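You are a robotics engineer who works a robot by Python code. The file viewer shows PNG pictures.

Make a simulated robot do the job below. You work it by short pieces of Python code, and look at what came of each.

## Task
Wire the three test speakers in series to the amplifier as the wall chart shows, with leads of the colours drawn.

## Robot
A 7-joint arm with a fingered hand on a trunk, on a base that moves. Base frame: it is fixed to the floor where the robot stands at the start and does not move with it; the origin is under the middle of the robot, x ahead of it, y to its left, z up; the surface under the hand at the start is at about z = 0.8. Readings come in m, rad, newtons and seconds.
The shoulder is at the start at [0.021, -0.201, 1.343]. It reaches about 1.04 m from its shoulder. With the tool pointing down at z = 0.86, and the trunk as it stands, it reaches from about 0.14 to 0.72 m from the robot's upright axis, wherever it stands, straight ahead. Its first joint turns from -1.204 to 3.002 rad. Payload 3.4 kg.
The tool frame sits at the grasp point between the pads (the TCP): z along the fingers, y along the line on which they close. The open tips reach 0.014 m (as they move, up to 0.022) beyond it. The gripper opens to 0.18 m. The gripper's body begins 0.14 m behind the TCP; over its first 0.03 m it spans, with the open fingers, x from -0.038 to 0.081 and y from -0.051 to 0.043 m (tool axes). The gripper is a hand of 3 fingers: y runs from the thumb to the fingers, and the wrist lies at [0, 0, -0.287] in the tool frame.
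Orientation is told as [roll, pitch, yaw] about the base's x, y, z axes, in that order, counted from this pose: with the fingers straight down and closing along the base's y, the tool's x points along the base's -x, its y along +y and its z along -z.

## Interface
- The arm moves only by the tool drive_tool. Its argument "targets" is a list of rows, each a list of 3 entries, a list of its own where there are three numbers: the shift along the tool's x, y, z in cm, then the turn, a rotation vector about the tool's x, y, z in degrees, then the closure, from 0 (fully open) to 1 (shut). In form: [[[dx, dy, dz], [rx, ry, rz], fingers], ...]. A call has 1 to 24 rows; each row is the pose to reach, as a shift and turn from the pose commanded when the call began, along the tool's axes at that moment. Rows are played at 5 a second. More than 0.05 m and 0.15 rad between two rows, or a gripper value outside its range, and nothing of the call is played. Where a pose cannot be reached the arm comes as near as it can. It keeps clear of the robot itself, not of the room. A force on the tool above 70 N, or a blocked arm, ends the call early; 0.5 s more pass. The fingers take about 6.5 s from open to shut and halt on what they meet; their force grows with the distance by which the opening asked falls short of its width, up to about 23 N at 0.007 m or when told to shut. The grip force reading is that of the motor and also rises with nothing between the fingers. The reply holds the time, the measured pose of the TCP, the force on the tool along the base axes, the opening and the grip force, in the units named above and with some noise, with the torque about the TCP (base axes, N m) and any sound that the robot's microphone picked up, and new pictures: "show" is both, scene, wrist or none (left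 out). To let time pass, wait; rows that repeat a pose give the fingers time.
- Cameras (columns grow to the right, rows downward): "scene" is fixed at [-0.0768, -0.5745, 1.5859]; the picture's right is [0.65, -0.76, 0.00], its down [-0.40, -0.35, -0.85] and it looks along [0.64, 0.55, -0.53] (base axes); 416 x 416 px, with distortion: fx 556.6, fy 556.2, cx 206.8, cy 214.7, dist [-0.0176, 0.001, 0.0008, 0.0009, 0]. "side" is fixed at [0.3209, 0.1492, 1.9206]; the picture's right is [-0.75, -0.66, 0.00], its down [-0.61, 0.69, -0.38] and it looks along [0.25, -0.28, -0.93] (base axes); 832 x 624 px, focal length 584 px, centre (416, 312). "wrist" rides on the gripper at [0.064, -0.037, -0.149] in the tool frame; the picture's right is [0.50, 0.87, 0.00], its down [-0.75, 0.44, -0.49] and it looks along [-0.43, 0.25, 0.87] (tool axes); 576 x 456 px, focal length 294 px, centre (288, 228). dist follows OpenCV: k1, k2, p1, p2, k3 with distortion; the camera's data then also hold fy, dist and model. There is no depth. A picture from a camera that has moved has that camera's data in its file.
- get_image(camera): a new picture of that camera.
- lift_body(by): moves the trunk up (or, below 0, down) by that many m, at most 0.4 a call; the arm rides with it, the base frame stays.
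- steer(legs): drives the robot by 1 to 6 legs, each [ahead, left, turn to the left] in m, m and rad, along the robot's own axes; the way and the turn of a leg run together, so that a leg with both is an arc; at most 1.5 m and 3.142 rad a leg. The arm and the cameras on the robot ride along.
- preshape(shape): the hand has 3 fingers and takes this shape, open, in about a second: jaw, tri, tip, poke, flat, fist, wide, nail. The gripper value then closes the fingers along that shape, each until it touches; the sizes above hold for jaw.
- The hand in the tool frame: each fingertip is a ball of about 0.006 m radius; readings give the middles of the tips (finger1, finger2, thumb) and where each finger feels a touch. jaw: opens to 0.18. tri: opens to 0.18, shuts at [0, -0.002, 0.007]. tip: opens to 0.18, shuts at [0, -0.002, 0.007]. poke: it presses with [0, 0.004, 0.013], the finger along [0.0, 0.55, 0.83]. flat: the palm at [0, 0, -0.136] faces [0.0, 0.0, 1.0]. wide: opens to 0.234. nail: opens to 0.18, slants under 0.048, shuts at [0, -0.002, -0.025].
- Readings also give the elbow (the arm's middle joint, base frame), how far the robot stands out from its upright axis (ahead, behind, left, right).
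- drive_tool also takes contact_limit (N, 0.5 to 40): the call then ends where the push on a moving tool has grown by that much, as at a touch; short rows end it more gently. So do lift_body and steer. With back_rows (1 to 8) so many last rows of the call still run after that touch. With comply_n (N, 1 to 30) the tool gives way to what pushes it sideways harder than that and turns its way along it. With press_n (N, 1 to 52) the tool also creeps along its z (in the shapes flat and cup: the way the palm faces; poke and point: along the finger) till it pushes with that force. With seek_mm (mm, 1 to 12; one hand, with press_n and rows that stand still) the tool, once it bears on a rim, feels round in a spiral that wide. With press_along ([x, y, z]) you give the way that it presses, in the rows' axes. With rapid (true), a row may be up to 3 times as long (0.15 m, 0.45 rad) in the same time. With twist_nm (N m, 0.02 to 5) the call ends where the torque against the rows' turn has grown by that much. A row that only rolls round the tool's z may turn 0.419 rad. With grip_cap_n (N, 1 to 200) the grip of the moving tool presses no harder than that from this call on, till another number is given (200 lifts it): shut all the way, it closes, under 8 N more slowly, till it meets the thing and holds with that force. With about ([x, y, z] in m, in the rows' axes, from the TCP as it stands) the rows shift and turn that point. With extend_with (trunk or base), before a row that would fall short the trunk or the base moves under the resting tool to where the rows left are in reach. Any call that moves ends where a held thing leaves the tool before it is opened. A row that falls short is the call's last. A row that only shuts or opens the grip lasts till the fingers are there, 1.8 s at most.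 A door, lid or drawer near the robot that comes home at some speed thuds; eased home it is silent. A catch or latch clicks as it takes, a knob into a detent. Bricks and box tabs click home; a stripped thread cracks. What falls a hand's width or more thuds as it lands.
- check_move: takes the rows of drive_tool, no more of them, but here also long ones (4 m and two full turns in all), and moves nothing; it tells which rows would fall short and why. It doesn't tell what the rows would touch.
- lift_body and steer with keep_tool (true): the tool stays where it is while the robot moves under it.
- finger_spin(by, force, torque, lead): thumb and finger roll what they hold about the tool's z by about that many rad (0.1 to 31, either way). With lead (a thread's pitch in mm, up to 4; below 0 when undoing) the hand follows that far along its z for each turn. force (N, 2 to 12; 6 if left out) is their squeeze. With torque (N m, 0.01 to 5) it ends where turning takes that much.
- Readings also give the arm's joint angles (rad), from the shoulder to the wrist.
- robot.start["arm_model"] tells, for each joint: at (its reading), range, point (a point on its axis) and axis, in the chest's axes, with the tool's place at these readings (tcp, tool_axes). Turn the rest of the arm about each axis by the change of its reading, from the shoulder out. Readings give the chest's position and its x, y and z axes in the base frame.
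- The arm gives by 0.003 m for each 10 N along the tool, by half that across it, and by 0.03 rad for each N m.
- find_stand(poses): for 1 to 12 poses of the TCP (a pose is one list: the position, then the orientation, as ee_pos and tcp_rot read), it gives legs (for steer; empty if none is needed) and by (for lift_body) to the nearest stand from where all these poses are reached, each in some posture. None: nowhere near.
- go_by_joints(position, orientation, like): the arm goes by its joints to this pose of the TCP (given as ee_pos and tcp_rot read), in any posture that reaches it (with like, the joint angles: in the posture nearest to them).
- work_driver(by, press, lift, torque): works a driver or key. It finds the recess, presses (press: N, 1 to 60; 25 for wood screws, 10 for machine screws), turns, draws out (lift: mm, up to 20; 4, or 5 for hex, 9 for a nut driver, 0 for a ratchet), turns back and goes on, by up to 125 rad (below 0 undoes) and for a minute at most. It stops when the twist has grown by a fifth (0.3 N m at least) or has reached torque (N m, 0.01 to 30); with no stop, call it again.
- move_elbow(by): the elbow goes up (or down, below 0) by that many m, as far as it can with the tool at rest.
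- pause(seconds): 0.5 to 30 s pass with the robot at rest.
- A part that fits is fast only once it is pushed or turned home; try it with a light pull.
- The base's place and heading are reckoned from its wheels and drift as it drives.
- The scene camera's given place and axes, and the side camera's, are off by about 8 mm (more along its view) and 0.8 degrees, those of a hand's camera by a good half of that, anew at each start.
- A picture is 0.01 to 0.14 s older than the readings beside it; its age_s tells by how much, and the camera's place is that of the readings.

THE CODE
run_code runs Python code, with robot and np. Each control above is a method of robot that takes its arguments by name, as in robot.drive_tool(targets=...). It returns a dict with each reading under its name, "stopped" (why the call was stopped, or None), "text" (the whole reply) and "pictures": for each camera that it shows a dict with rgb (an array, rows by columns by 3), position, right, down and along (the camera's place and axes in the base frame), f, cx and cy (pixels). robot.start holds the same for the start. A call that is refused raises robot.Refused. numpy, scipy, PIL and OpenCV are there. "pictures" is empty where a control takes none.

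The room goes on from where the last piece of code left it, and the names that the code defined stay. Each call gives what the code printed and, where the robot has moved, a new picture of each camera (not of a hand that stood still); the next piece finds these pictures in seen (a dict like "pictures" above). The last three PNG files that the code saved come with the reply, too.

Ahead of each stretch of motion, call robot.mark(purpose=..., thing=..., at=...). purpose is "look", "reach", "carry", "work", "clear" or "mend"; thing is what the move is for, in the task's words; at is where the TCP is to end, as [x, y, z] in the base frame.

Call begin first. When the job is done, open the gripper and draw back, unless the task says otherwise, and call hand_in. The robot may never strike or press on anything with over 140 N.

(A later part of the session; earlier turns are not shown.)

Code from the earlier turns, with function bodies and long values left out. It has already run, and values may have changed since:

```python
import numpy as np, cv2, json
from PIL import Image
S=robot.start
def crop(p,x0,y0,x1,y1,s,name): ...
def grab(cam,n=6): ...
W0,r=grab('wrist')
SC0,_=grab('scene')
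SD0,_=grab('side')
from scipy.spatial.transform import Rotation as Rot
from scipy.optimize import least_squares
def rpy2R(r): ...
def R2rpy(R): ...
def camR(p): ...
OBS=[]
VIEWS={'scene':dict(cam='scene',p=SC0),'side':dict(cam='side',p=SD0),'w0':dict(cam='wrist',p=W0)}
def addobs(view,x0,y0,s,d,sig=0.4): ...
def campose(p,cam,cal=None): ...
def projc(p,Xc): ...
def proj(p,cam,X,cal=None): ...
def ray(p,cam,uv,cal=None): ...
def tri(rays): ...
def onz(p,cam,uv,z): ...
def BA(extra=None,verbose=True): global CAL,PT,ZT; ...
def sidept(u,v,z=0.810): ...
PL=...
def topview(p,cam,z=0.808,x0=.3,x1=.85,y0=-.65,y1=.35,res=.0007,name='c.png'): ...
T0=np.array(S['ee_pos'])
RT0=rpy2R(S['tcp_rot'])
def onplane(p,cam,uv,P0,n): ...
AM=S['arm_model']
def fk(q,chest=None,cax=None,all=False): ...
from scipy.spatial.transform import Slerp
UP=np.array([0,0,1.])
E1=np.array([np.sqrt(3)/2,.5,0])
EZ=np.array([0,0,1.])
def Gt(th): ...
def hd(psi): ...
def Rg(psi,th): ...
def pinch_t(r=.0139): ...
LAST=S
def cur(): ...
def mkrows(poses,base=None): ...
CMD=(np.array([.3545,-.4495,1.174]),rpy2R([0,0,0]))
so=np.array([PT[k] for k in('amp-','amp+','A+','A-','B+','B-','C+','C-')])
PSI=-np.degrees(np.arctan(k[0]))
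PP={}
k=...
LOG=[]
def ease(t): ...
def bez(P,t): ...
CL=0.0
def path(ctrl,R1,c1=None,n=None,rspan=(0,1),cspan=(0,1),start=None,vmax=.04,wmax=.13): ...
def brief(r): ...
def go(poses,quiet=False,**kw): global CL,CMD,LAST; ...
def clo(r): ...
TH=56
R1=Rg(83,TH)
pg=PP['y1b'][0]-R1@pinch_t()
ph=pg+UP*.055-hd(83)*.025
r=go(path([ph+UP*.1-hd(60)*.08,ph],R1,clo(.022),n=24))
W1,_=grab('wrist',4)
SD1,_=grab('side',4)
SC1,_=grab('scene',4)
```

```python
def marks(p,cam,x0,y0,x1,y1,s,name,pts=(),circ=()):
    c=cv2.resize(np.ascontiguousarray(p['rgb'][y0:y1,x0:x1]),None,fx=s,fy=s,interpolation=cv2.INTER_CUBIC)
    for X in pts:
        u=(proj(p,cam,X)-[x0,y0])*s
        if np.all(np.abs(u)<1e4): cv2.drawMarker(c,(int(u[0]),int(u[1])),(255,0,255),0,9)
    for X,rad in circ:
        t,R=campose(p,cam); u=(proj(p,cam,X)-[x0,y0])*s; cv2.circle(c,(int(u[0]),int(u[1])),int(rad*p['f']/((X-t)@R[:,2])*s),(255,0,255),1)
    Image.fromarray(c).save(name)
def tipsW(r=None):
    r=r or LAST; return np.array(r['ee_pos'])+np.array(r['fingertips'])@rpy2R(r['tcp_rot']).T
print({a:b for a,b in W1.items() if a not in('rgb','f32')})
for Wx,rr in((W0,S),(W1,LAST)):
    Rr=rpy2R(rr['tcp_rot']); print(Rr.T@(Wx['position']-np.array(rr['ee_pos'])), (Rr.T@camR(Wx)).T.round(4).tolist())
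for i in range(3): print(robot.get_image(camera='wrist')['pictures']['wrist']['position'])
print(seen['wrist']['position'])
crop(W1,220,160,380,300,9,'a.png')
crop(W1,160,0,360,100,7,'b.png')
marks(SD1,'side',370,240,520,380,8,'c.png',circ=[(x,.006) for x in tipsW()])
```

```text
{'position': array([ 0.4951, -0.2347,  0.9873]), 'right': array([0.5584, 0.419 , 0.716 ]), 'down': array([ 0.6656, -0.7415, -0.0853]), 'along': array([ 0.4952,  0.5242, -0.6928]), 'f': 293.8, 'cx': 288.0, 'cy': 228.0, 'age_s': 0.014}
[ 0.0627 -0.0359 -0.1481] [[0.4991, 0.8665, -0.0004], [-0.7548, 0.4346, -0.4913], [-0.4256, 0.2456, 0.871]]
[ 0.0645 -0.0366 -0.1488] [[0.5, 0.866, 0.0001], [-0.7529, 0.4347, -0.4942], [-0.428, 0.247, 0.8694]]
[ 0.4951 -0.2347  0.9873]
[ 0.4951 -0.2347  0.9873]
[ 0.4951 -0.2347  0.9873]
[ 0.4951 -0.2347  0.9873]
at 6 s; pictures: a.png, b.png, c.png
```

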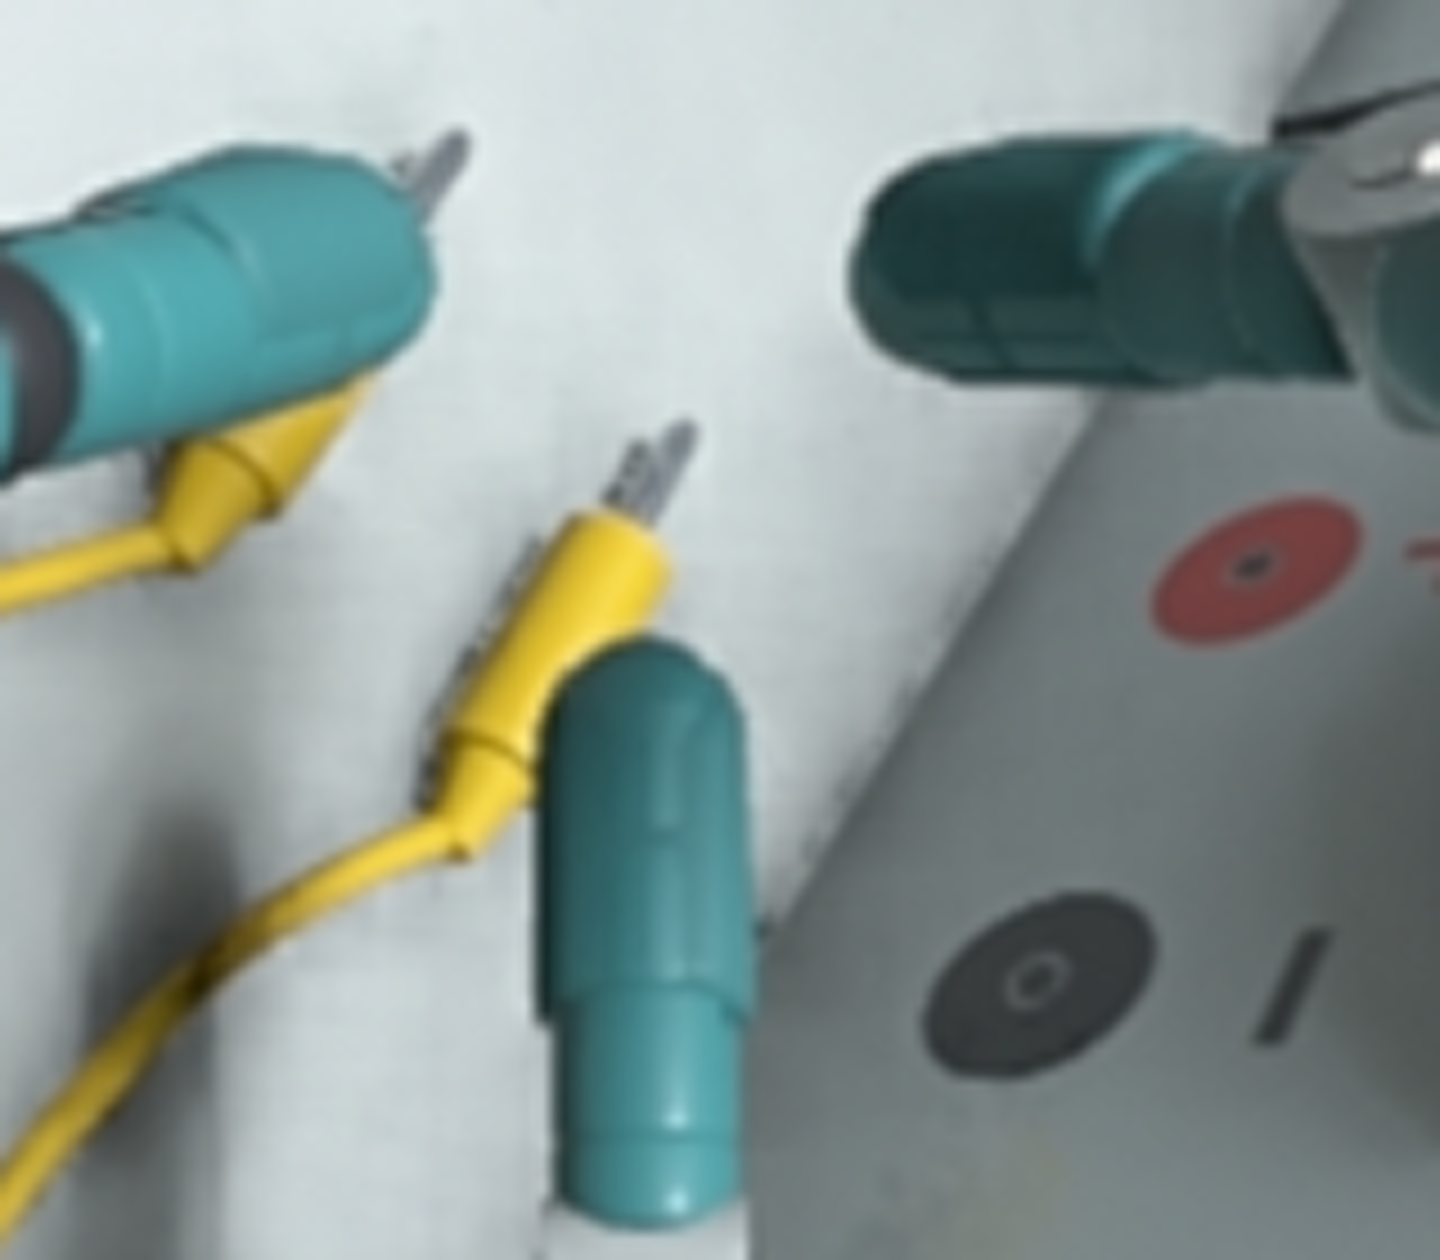

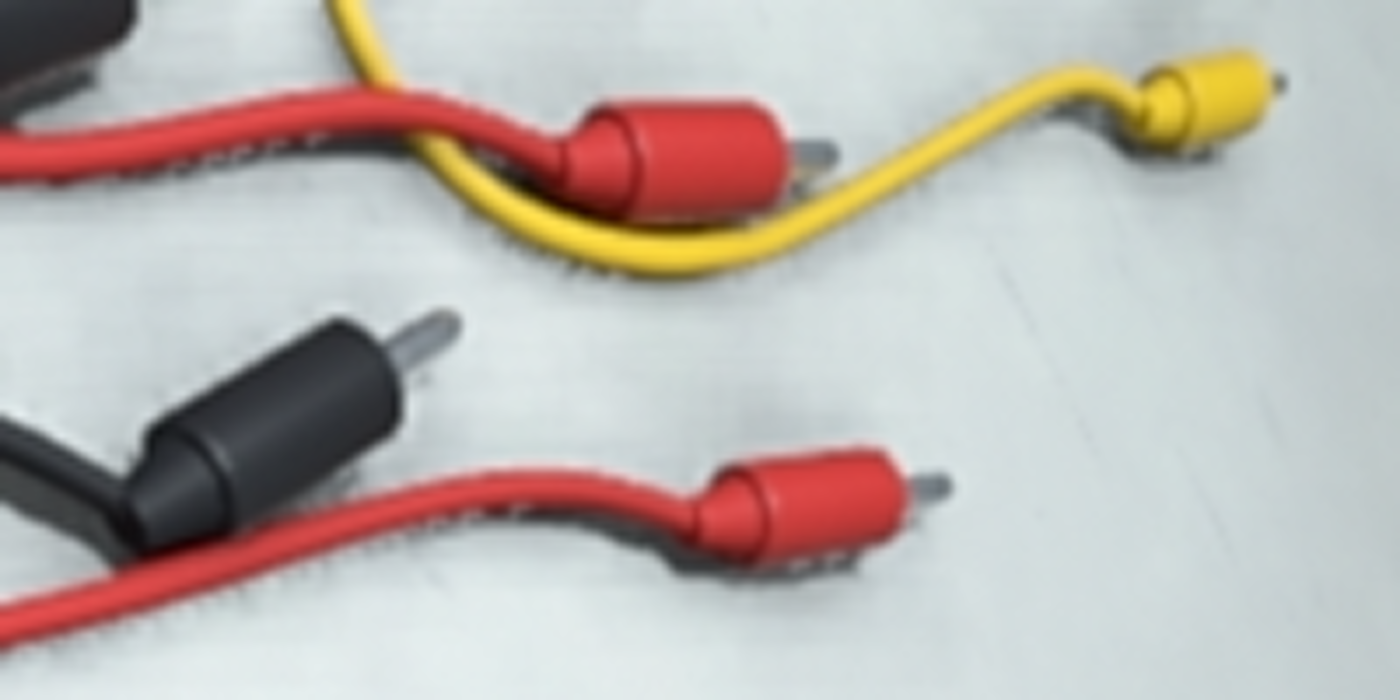

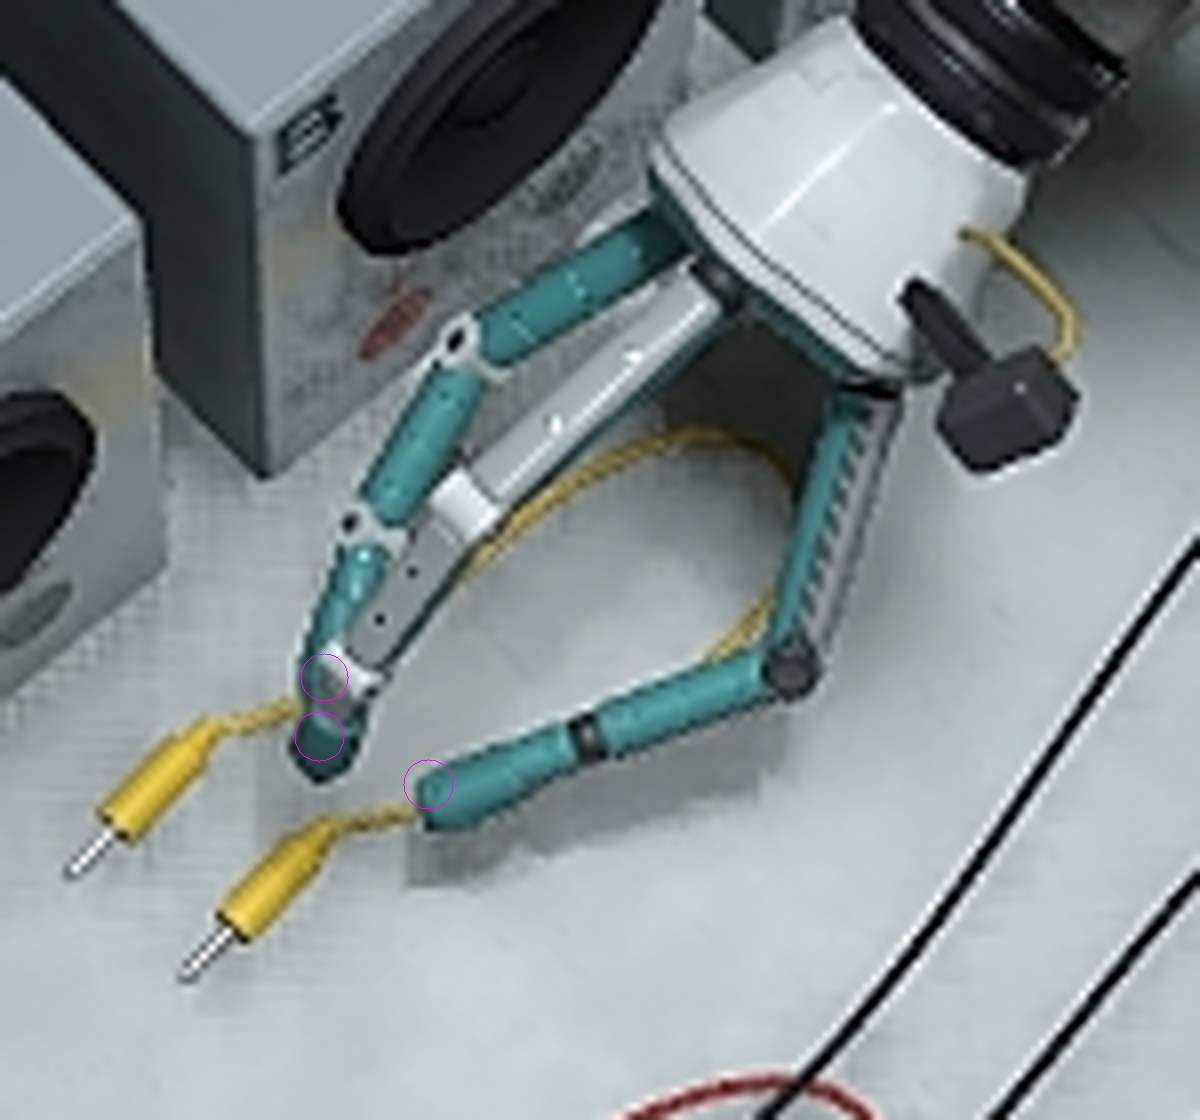

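```python
CT=np.array([.064,-.037,-.149]); _al=np.array([-.4256,.2457,.871]); _al/=np.linalg.norm(_al); _r=np.array([.5,np.sqrt(3)/2,0]); _al-=_r*(_al@_r)
RCT=np.stack([_r,np.cross(_al,_r),_al],1)
def toolpose(p):
    R=camR(p)@RCT.T; return np.array(p['position'])-R@CT,R
def sockfit(p,cam,name,rad=.011,show=False):
    n=hd(PSI); l=np.cross(UP,n); c=PT[name].copy(); im=p.get('f32',p['rgb'].astype(np.float32))
    ang=np.linspace(0,2*np.pi,90,endpoint=False); rr=np.linspace(.005,.018,66)
    for it in range(4):
        X=c+rr[None,:,None]*(np.cos(ang)[:,None,None]*l+np.sin(ang)[:,None,None]*UP)
        uv=(proj(p,cam,X)-.5).astype(np.float32); v=cv2.remap(im,uv[...,0],uv[...,1],cv2.INTER_CUBIC)
        g=v[...,1]; d=np.gradient(cv2.GaussianBlur(g,(9,1),1.5),axis=1); j=np.clip(d.argmax(1),1,64); i=np.arange(90)
        den=d[i,j-1]-2*d[i,j]+d[i,j+1]; e=rr[j]+(rr[1]-rr[0])*np.clip(.5*(d[i,j-1]-d[i,j+1])/np.where(abs(den)<1e-6,-1,den),-1,1)
        ok=(d[i,j]>.4)&(uv[i,j,0]>1)&(uv[i,j,1]>1)&(uv[i,j,0]<im.shape[1]-2)&(uv[i,j,1]<im.shape[0]-2)
        if ok.sum()<20: return None
        xy=np.stack([e*np.cos(ang),e*np.sin(ang)],1)[ok]
        s=least_squares(lambda x:np.r_[(np.linalg.norm(xy-x[:2],axis=1)-x[2])/.0002,(x[2]-rad)/.0002],[0,0,rad],loss='cauchy',x_scale=.001)
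        c=c+s.x[0]*l+s.x[1]*UP
    inl=(np.abs(s.fun[:-1])<2).sum()
    return proj(p,cam,c),s.x[2],inl,c
VIEWS['w1']=dict(cam='wrist',p=W1)
addobs('w1',220,160,9,{'y1b':(464,133),'y1a':(691,424),'A+':(1253,567),'A-':(1037,981)})
addobs('w1',160,0,7,{'ka':(455,318),'ra':(948,485),'rb':(835,153),'y2a':(1286,82)},.6)
addobs('w1',0,0,2.5,{'B+':(647,1034),'amp+':(1010,344),'amp-':(1037,293),'amp_ftL':(1191,199),'amp_ftR':(1138,381),'amp_fbR':(904,434),'B_fbL':(646,855)},.6)
s=BA()
def refit(v,names):
    global OBS
    for nme in names:
        f=sockfit(VIEWS[v]['p'],VIEWS[v]['cam'],nme)
        if f is None: print(v,nme,'none'); continue
        print(v,nme,f[0],round(f[1],4),f[2],(f[3]-PT[nme])*1000)
        if f[2]>=50:
            OBS[:]=[o for o in OBS if not(o[0]==v and o[1]==nme)]; OBS.append((v,nme,f[0][0],f[0][1],.2))
for v in VIEWS: refit(v,[o[1] for o in OBS if o[0]==v and o[1][-1] in '+-'])
s=BA()
for n in PT:
    if '_' not in n: print(n,PT[n])
tp,tR=toolpose(W1); print(tp,CMD[0])
tw=tp+np.array(LAST['fingertips'])@tR.T
marks(W1,'wrist',220,160,380,300,9,'a.png',pts=list(PT.values()),circ=[(x,.006) for x in tw])
marks(SD1,'side',370,240,520,380,8,'b.png',pts=list(PT.values()),circ=[(x,.006) for x in tw])
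marks(SC1,'scene',230,270,350,370,10,'c.png',pts=list(PT.values()),circ=[(x,.006) for x in tw])
```

```text
rms 0.5641502804877487 ZT 0.8043060644104428
{'scene': array([ 0.0013,  0.0002,  0.0182,  0.0103, -0.0176,  0.0045]), 'side': array([-0.0021,  0.0031,  0.0013, -0.004 ,  0.0042,  0.0003]), 'wrist': array([-0.0015, -0.0021, -0.0041, -0.0013, -0.0014,  0.0056])}
scene amp- [189.5095 246.195 ] 0.0117 48 [ 0.0826  0.7082 -0.0759]
scene amp+ [206.8248 257.6115] 0.0118 54 [ 0.0023  0.0201 -0.057 ]
scene A+ [261.9386 293.8029] 0.012 54 [ 0.0649  0.556  -0.4685]
scene A- [284.024  308.2465] 0.0121 67 [ 0.073   0.6255 -0.442 ]
scene B- [360.4099 358.2564] 0.0121 74 [ 0.0731  0.6265 -0.7883]
side amp- [255.186  413.7628] 0.0122 44 [-0.015  -0.1282  0.252 ]
side amp+ [281.1957 392.6323] 0.0117 47 [-0.0501 -0.4296  0.8356]
side A+ [350.9605 336.0211] 0.0119 41 [-0.0645 -0.5529 -0.5838]
side A- [374.6843 316.8652] 0.0114 38 [-0.1169 -1.0016 -0.8067]
side B+ [419.4831 280.4372] 0.0122 35 [0.0196 0.1676 0.8494]
side B- [441.027  262.8287] 0.0124 28 [0.0099 0.0851 0.1343]
side C+ [482.898  228.9441] 0.0116 33 [-0.0526 -0.4512 -0.9457]
side C- [502.9955 212.7008] 0.0122 32 [-0.1598 -1.37   -2.5665]
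w0 C- [211.2498 237.2246] 0.0117 55 [ 0.0292  0.2503 -0.3086]
w0 C+ [237.8987 252.4882] 0.0112 48 [ 0.0202  0.1728 -0.0483]
w0 B- [286.7259 280.7176] 0.0115 46 [0.0038 0.0324 0.3476]
w0 B+ [309.2167 293.7627] 0.0116 36 [0.0013 0.0112 1.2168]
w0 A- [350.2441 317.422 ] 0.0114 38 [-0.0216 -0.1854  0.4065]
w0 A+ [369.2139 328.4587] 0.0113 38 [-0.0611 -0.5234  0.5731]
w0 amp+ [418.2707 356.8969] 0.0117 36 [-0.1795 -1.5389  1.1828]
w0 amp- [434.1121 365.9761] 0.0117 41 [-0.0643 -0.5508  0.558 ]
w1 A+ [359.4244 223.3249] 0.0119 85 [-0.0612 -0.5243  0.2355]
w1 A- [335.27   269.3583] 0.012 88 [-0.0462 -0.3959  0.1586]
w1 B+ [259.1743 414.4235] 0.0119 86 [-0.0344 -0.2948  0.3274]
w1 amp+ [404.2989 138.0167] 0.0117 54 [-0.1997 -1.7118  0.5763]
w1 amp- [415.0126 117.3842] 0.0119 52 [-0.0931 -0.7984  0.2306]
rms 0.5688319499812158 ZT 0.8045068451661986
{'scene': array([ 0.0014, -0.    ,  0.0184,  0.01  , -0.0173,  0.0043]), 'side': array([-0.0017,  0.0024,  0.0021, -0.0043,  0.0042,  0.0003]), 'wrist': array([-0.0016, -0.002 , -0.0041, -0.0009, -0.0016,  0.0058])}
A+ [ 0.6673 -0.0555  0.8418]
A- [ 0.6599 -0.1152  0.8418]
B+ [ 0.6453 -0.2343  0.8418]
B- [ 0.6382 -0.2937  0.8417]
C+ [ 0.6243 -0.413   0.8418]
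C- [ 0.6174 -0.4722  0.8418]
amp+ [0.6871 0.1129 0.8427]
amp- [0.694  0.1721 0.843 ]
ka [ 0.4825 -0.0325  0.8093]
kb [ 0.4425 -0.0296  0.8089]
ra [0.5342 0.0322 0.8091]
rb [0.4945 0.0487 0.8092]
y1a [ 0.6164 -0.0772  0.809 ]
y1b [ 0.5773 -0.0764  0.8083]
y2a [0.5323 0.1814 0.8096]
y2b [0.495  0.1915 0.8091]
[ 0.5715 -0.1411  0.873 ] [ 0.5711 -0.1404  0.8747]
at 6 s; pictures: a.png, b.png, c.png
```

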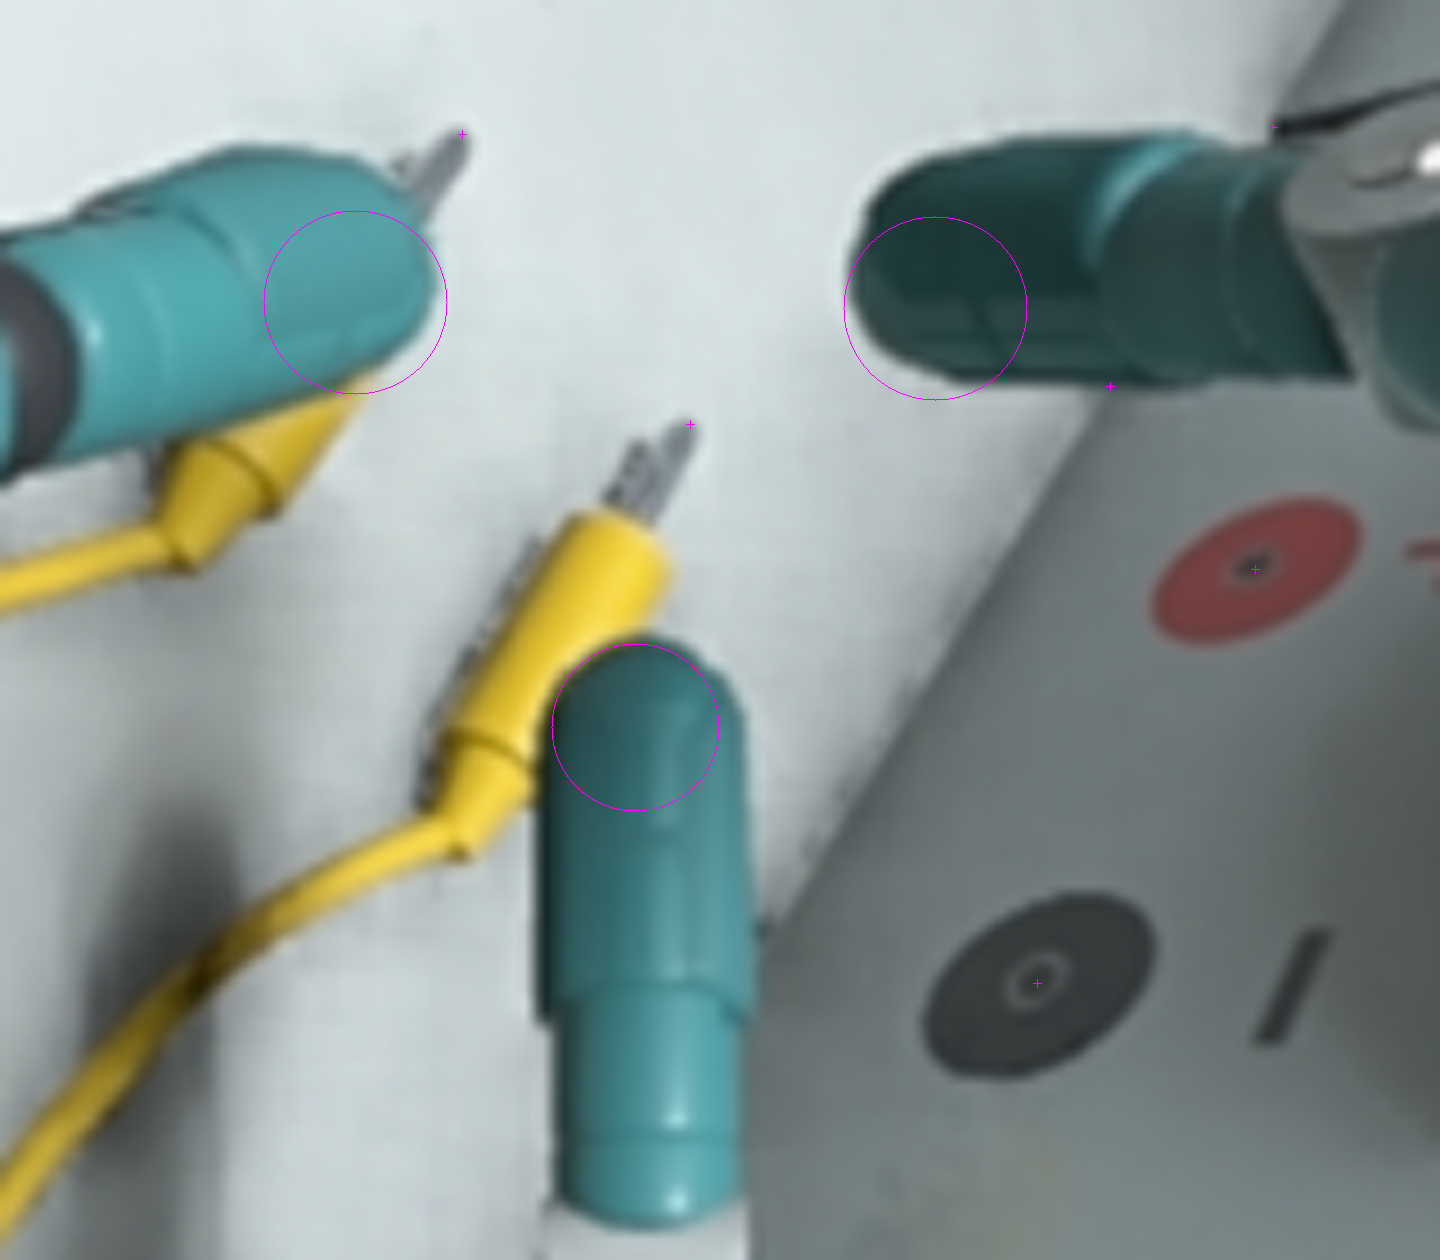

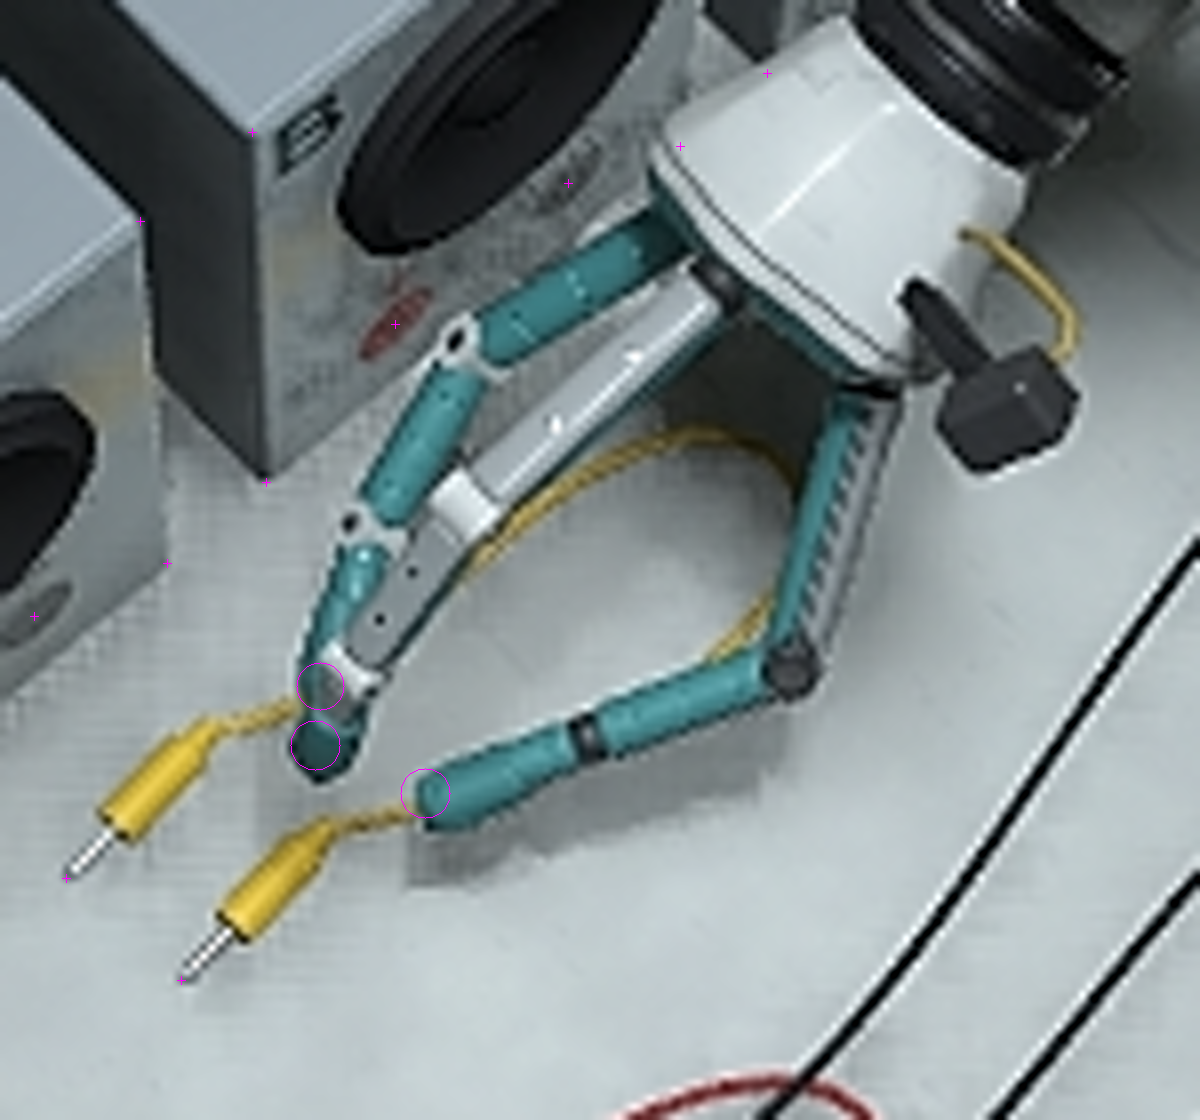

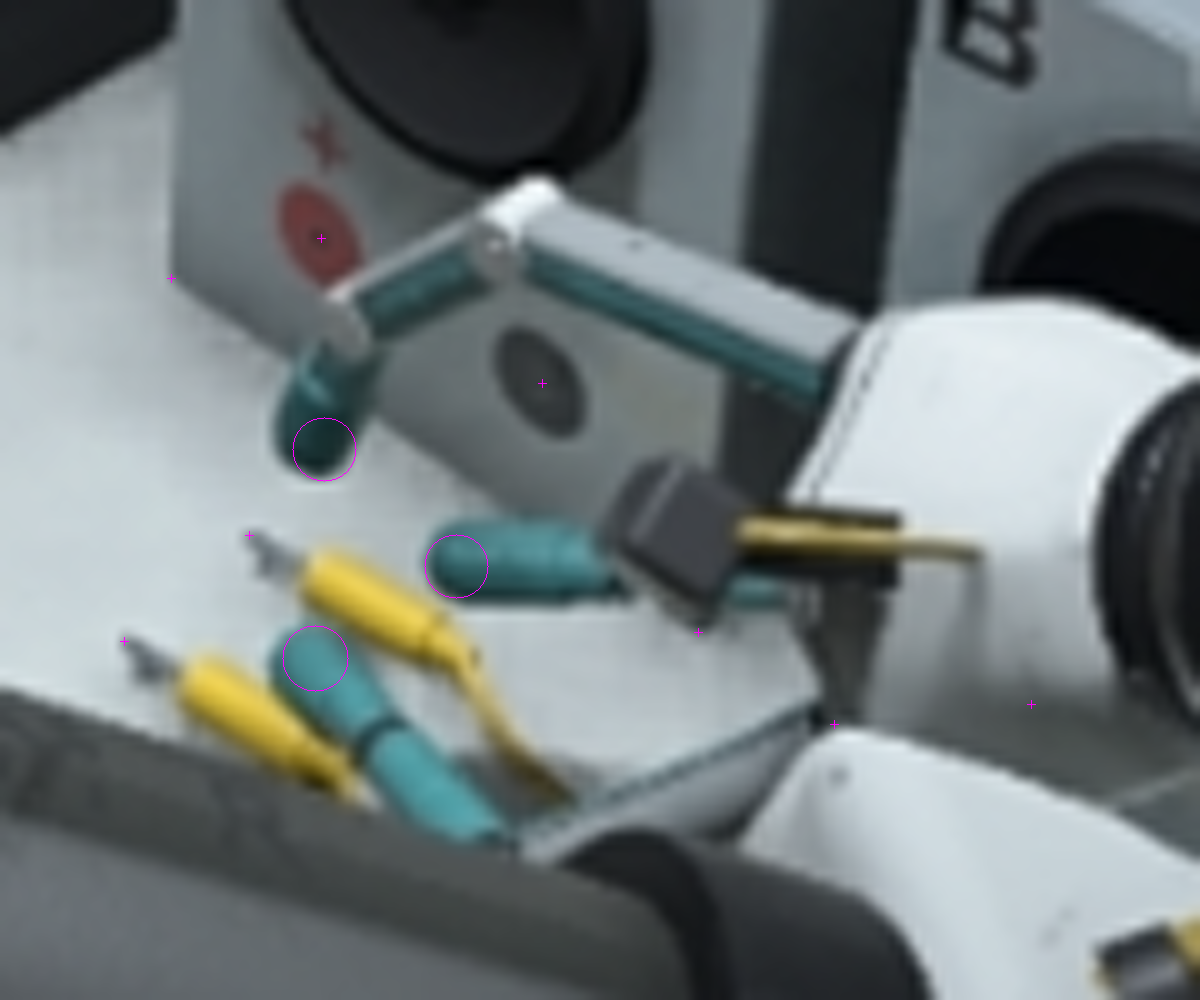

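```python
PROF=[(0.0,.0005),(.0006,.0014),(.002,.002),(.018,.002),(.018,.0055),(.046,.0055),(.046,.0045),(.055,.0025)]
def plugdraw(c,p,cam,tip,a,x0,y0,s,col=(255,0,255)):
    l=np.cross(UP,a); l/=np.linalg.norm(l); u=np.cross(a,l); ang=np.linspace(0,2*np.pi,40)
    ring=lambda d,r:((proj(p,cam,tip-a*d+r*(np.cos(ang)[:,None]*l+np.sin(ang)[:,None]*u))-[x0,y0])*s)
    for seg in(PROF[:4],PROF[4:6],PROF[6:]):
        h=cv2.convexHull(np.concatenate([ring(*q) for q in seg]).astype(np.float32))
        cv2.polylines(c,[np.round(h).astype(np.int32)],True,col,1)
def overlay(p,cam,plugs,half=40,s=12,name=None,pts=(),circ=(),cen=None):
    cu=proj(p,cam,plugs[0][0]-plugs[0][1]*.025 if cen is None else cen); H,Wd=p['rgb'].shape[:2]
    x0=int(np.clip(cu[0]-half,0,Wd-2*half)); y0=int(np.clip(cu[1]-half,0,H-2*half))
    c=cv2.resize(np.ascontiguousarray(p['rgb'][y0:y0+2*half,x0:x0+2*half]),None,fx=s,fy=s,interpolation=cv2.INTER_CUBIC)
    for tip,a in plugs: plugdraw(c,p,cam,tip,a,x0,y0,s)
    for X in pts:
        u=(proj(p,cam,X)-[x0,y0])*s; cv2.drawMarker(c,(int(u[0]),int(u[1])),(0,0,255),0,9)
    for X in circ:
        t,R=campose(p,cam); u=(proj(p,cam,X)-[x0,y0])*s; cv2.circle(c,(int(u[0]),int(u[1])),int(.006*p['f']/((X-t)@R[:,2])*s),(255,255,255),1)
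    if name: Image.fromarray(c).save(name); print(name,'origin',x0,y0,'scale',s)
    return c
def PW(k,psi=None): 
    t=PT[k].copy(); t[2]=ZT+.0055; return t,hd(PP[k][1] if psi is None else psi)
_=overlay(W1,'wrist',[PW('y1a'),PW('y1b')],half=60,s=10,name='a.png')
_=overlay(W1,'wrist',[PW('ka'),PW('ra'),PW('rb')],half=70,s=9,name='b.png',cen=PT['ka'])
_=overlay(SD0,'side',[PW(k) for k in PP],half=50,s=12,name='c.png',cen=(PT['ka']+PT['y1a'])/2)
```

```text
a.png origin 225 167 scale 10
b.png origin 155 0 scale 9
c.png origin 345 329 scale 12
at 6 s; pictures: a.png, b.png, c.png
```

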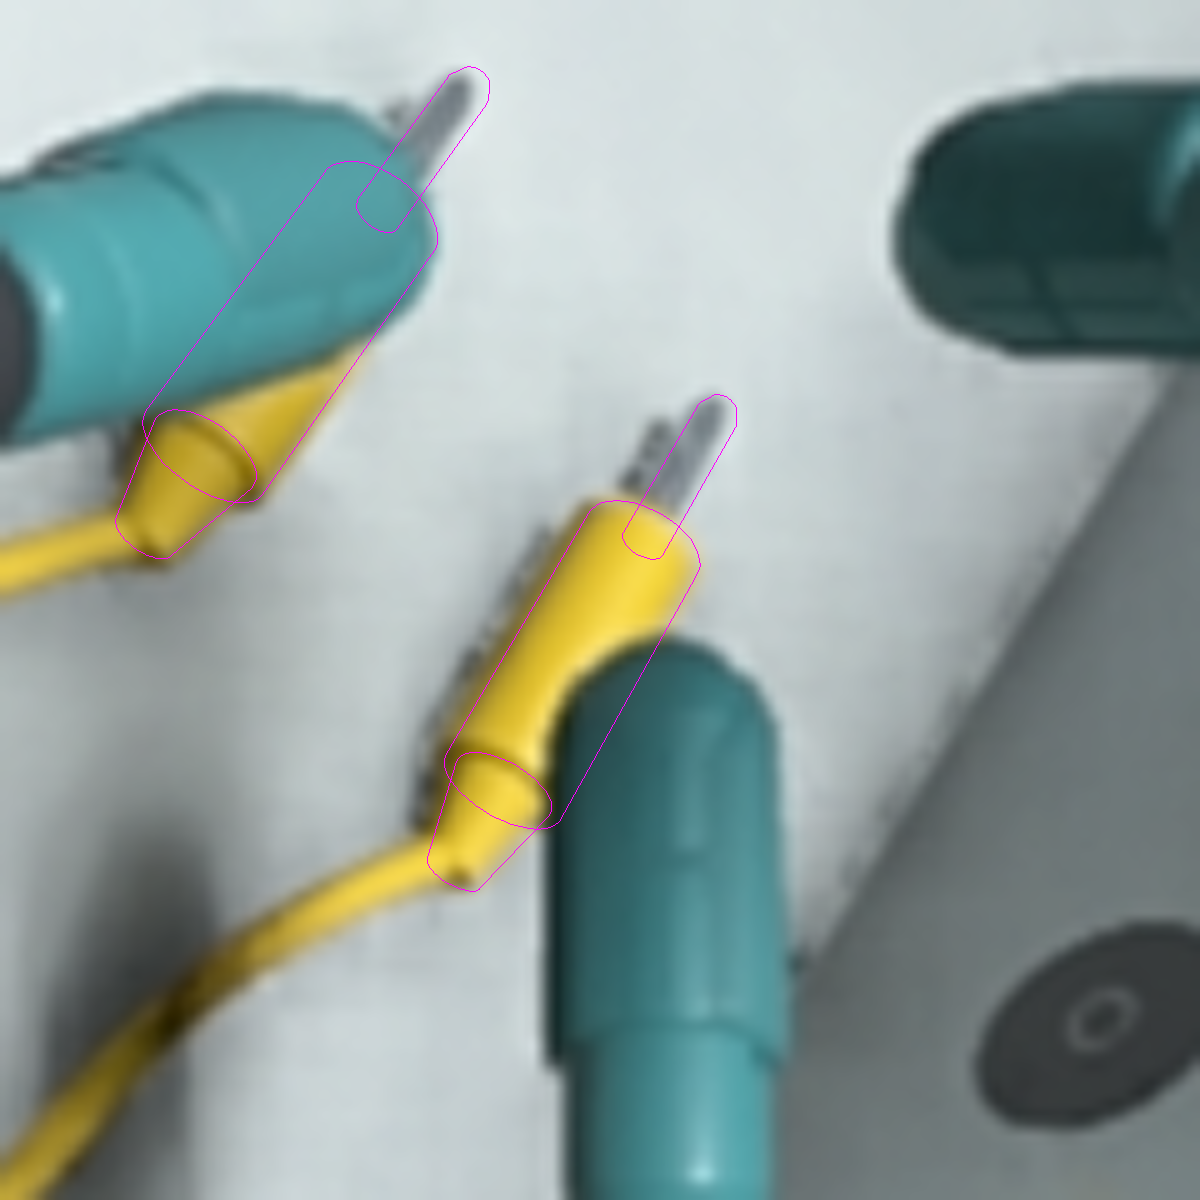

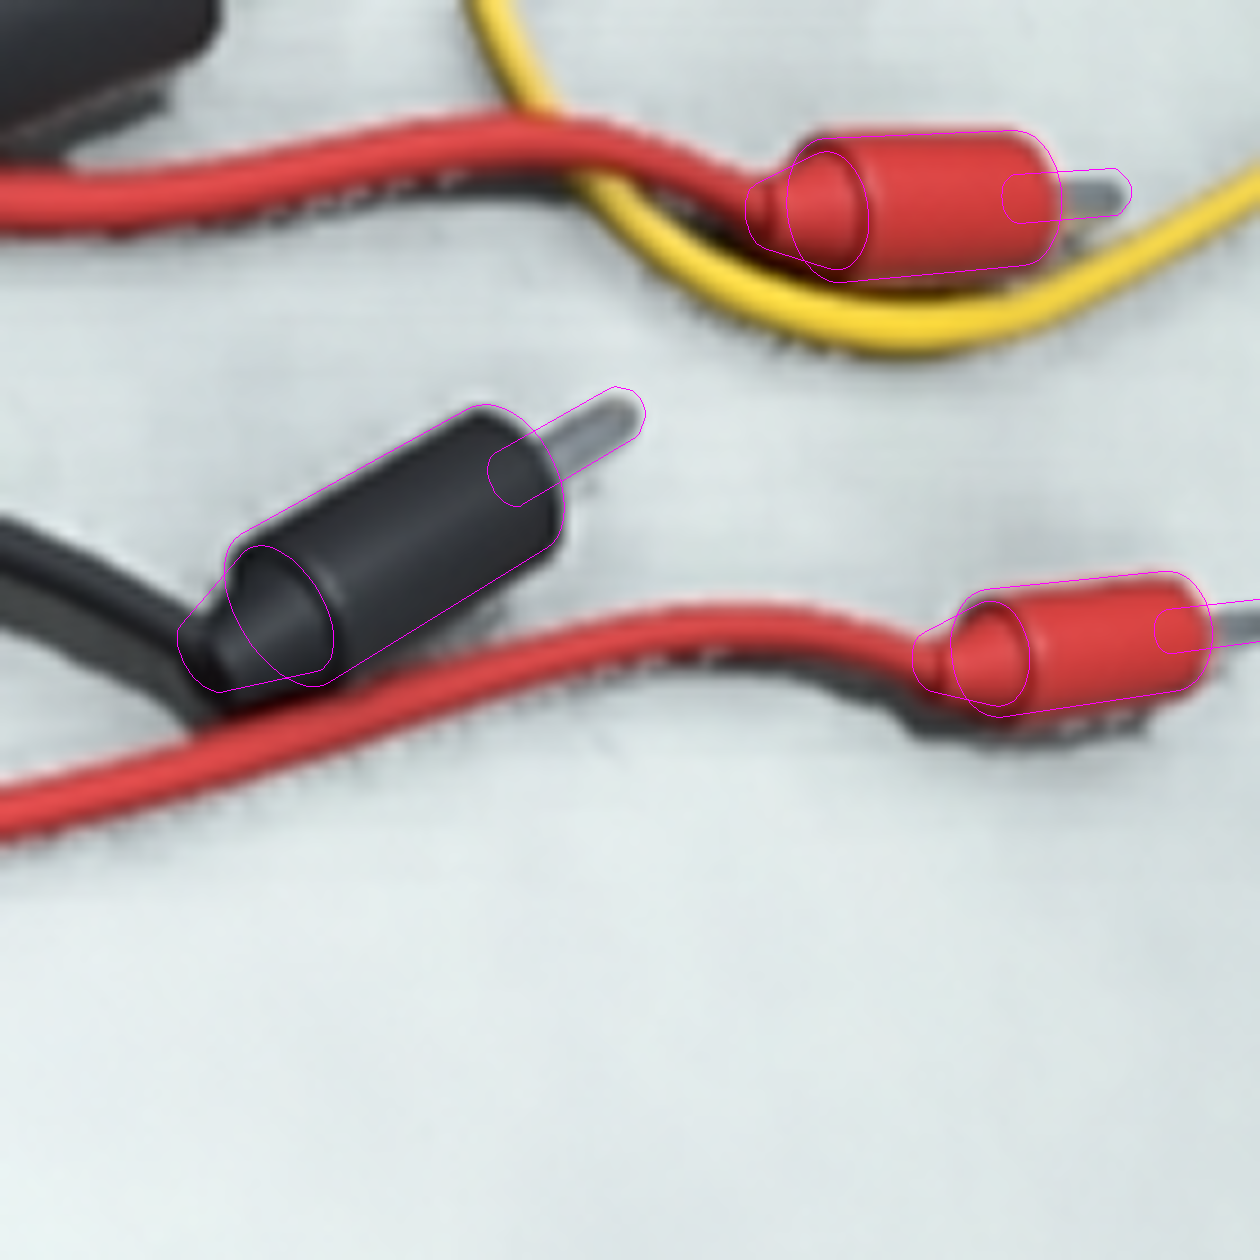

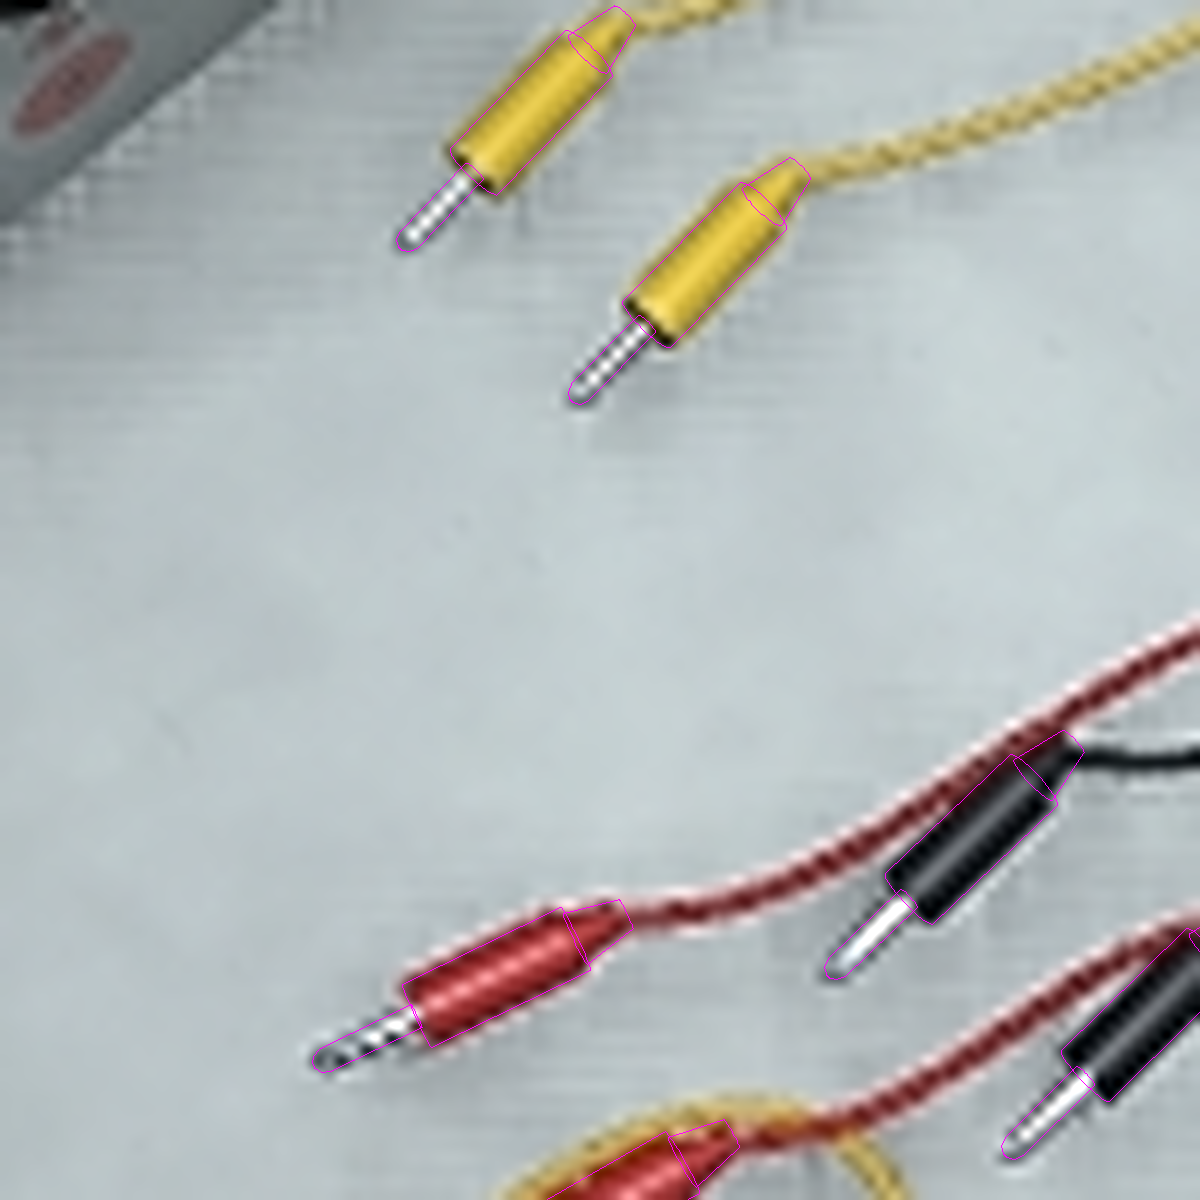

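```python
PROF=[(0.0,.0005),(.0006,.0013),(.002,.0019),(.0175,.0019),(.0175,.0055),(.045,.0055),(.045,.0045),(.054,.0025)]
tip,a=PW('y1b'); tip[0]-=.0004
pin=tip-a*.038; pin[2]=ZT+.0065
pg=pin-R1@pinch_t(.0136)
robot.mark(purpose='reach',thing='yellow lead, first plug',at=pg.tolist())
p1=pg+UP*.010
r=go(path([p1+UP*.02,p1],R1,clo(.019),n=7),show='none')
r=go([(p1-UP*.0015*i,R1,CL) for i in range(1,9)],contact_limit=2.5)
W2,_=grab('wrist',4); SD2,_=grab('side',3)
tp,tR=toolpose(W2); tw=tp+np.array(LAST['fingertips'])@tR.T; print(tp,tw)
_=overlay(W2,'wrist',[PW('y1b')],half=60,s=10,name='a.png',circ=tw)
_=overlay(SD2,'side',[PW('y1b')],half=40,s=12,name='b.png',circ=tw)
```

```text
{'stopped': None, 'clock': 8.0, 'ee_pos': [0.5744, -0.1169, 0.8303], 'tcp_rot': [0.635, 0.801, -0.894], 'contact_force': [-0.1, 0.1, -0.8], 'torque': [-0.02, 0.04, -0.03], 'gripper_width': 0.0253, 'gripper_force': 0.0, 'fingertips': [[0.0166, 0.0102, 0.0074], [-0.0167, 0.0088, 0.0068], [-0.0002, -0.0188, 0.0083]], 'joint angles': [0.935, 0.843, -1.37, 1.403, 2.258, -0.799, -0.435], 'elbow': [0.2486, -0.4656, 1.1812], "joints allow a turn about the tool's z of": [3.665, -2.618], 'robot x, y, heading': [-0.0005, 0.0007, 0.0]}
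meas-cmd mm [-1.3373 -0.4863 -0.2587] deg [-0.067   0.0944 -0.0185]
{'stopped': None, 'clock': 9.9, 'ee_pos': [0.575, -0.1169, 0.8194], 'tcp_rot': [0.638, 0.799, -0.895], 'contact_force': [-0.5, -0.3, 2.0], 'torque': [-0.01, 0.01, 0.0], 'gripper_width': 0.0253, 'gripper_force': 0.0, 'fingertips': [[0.0173, 0.009, 0.0067], [-0.0167, 0.0088, 0.0068], [0.0002, -0.0191, 0.007]], 'touch': [None, None, [-0.0041, -0.0211, 0.0157]], 'joint angles': [0.916, 0.824, -1.358, 1.368, 2.26, -0.806, -0.461], 'elbow': [0.2501, -0.4603, 1.1748], "joints allow a turn about the tool's z of": [3.84, -2.618], 'robot x, y, heading': [-0.0005, 0.0007, 0.0]}
meas-cmd mm [-0.7373 -0.4863  0.8413] deg [-0.0813 -0.0707 -0.1992]
[ 0.5768 -0.1166  0.8183] [[ 0.578  -0.1001  0.8307]
 [ 0.5926 -0.1186  0.8062]
 [ 0.5603 -0.114   0.8067]]
a.png origin 231 139 scale 10
b.png origin 361 313 scale 12
at 10 s; pictures: scene, wrist, side, a.png, b.png
```

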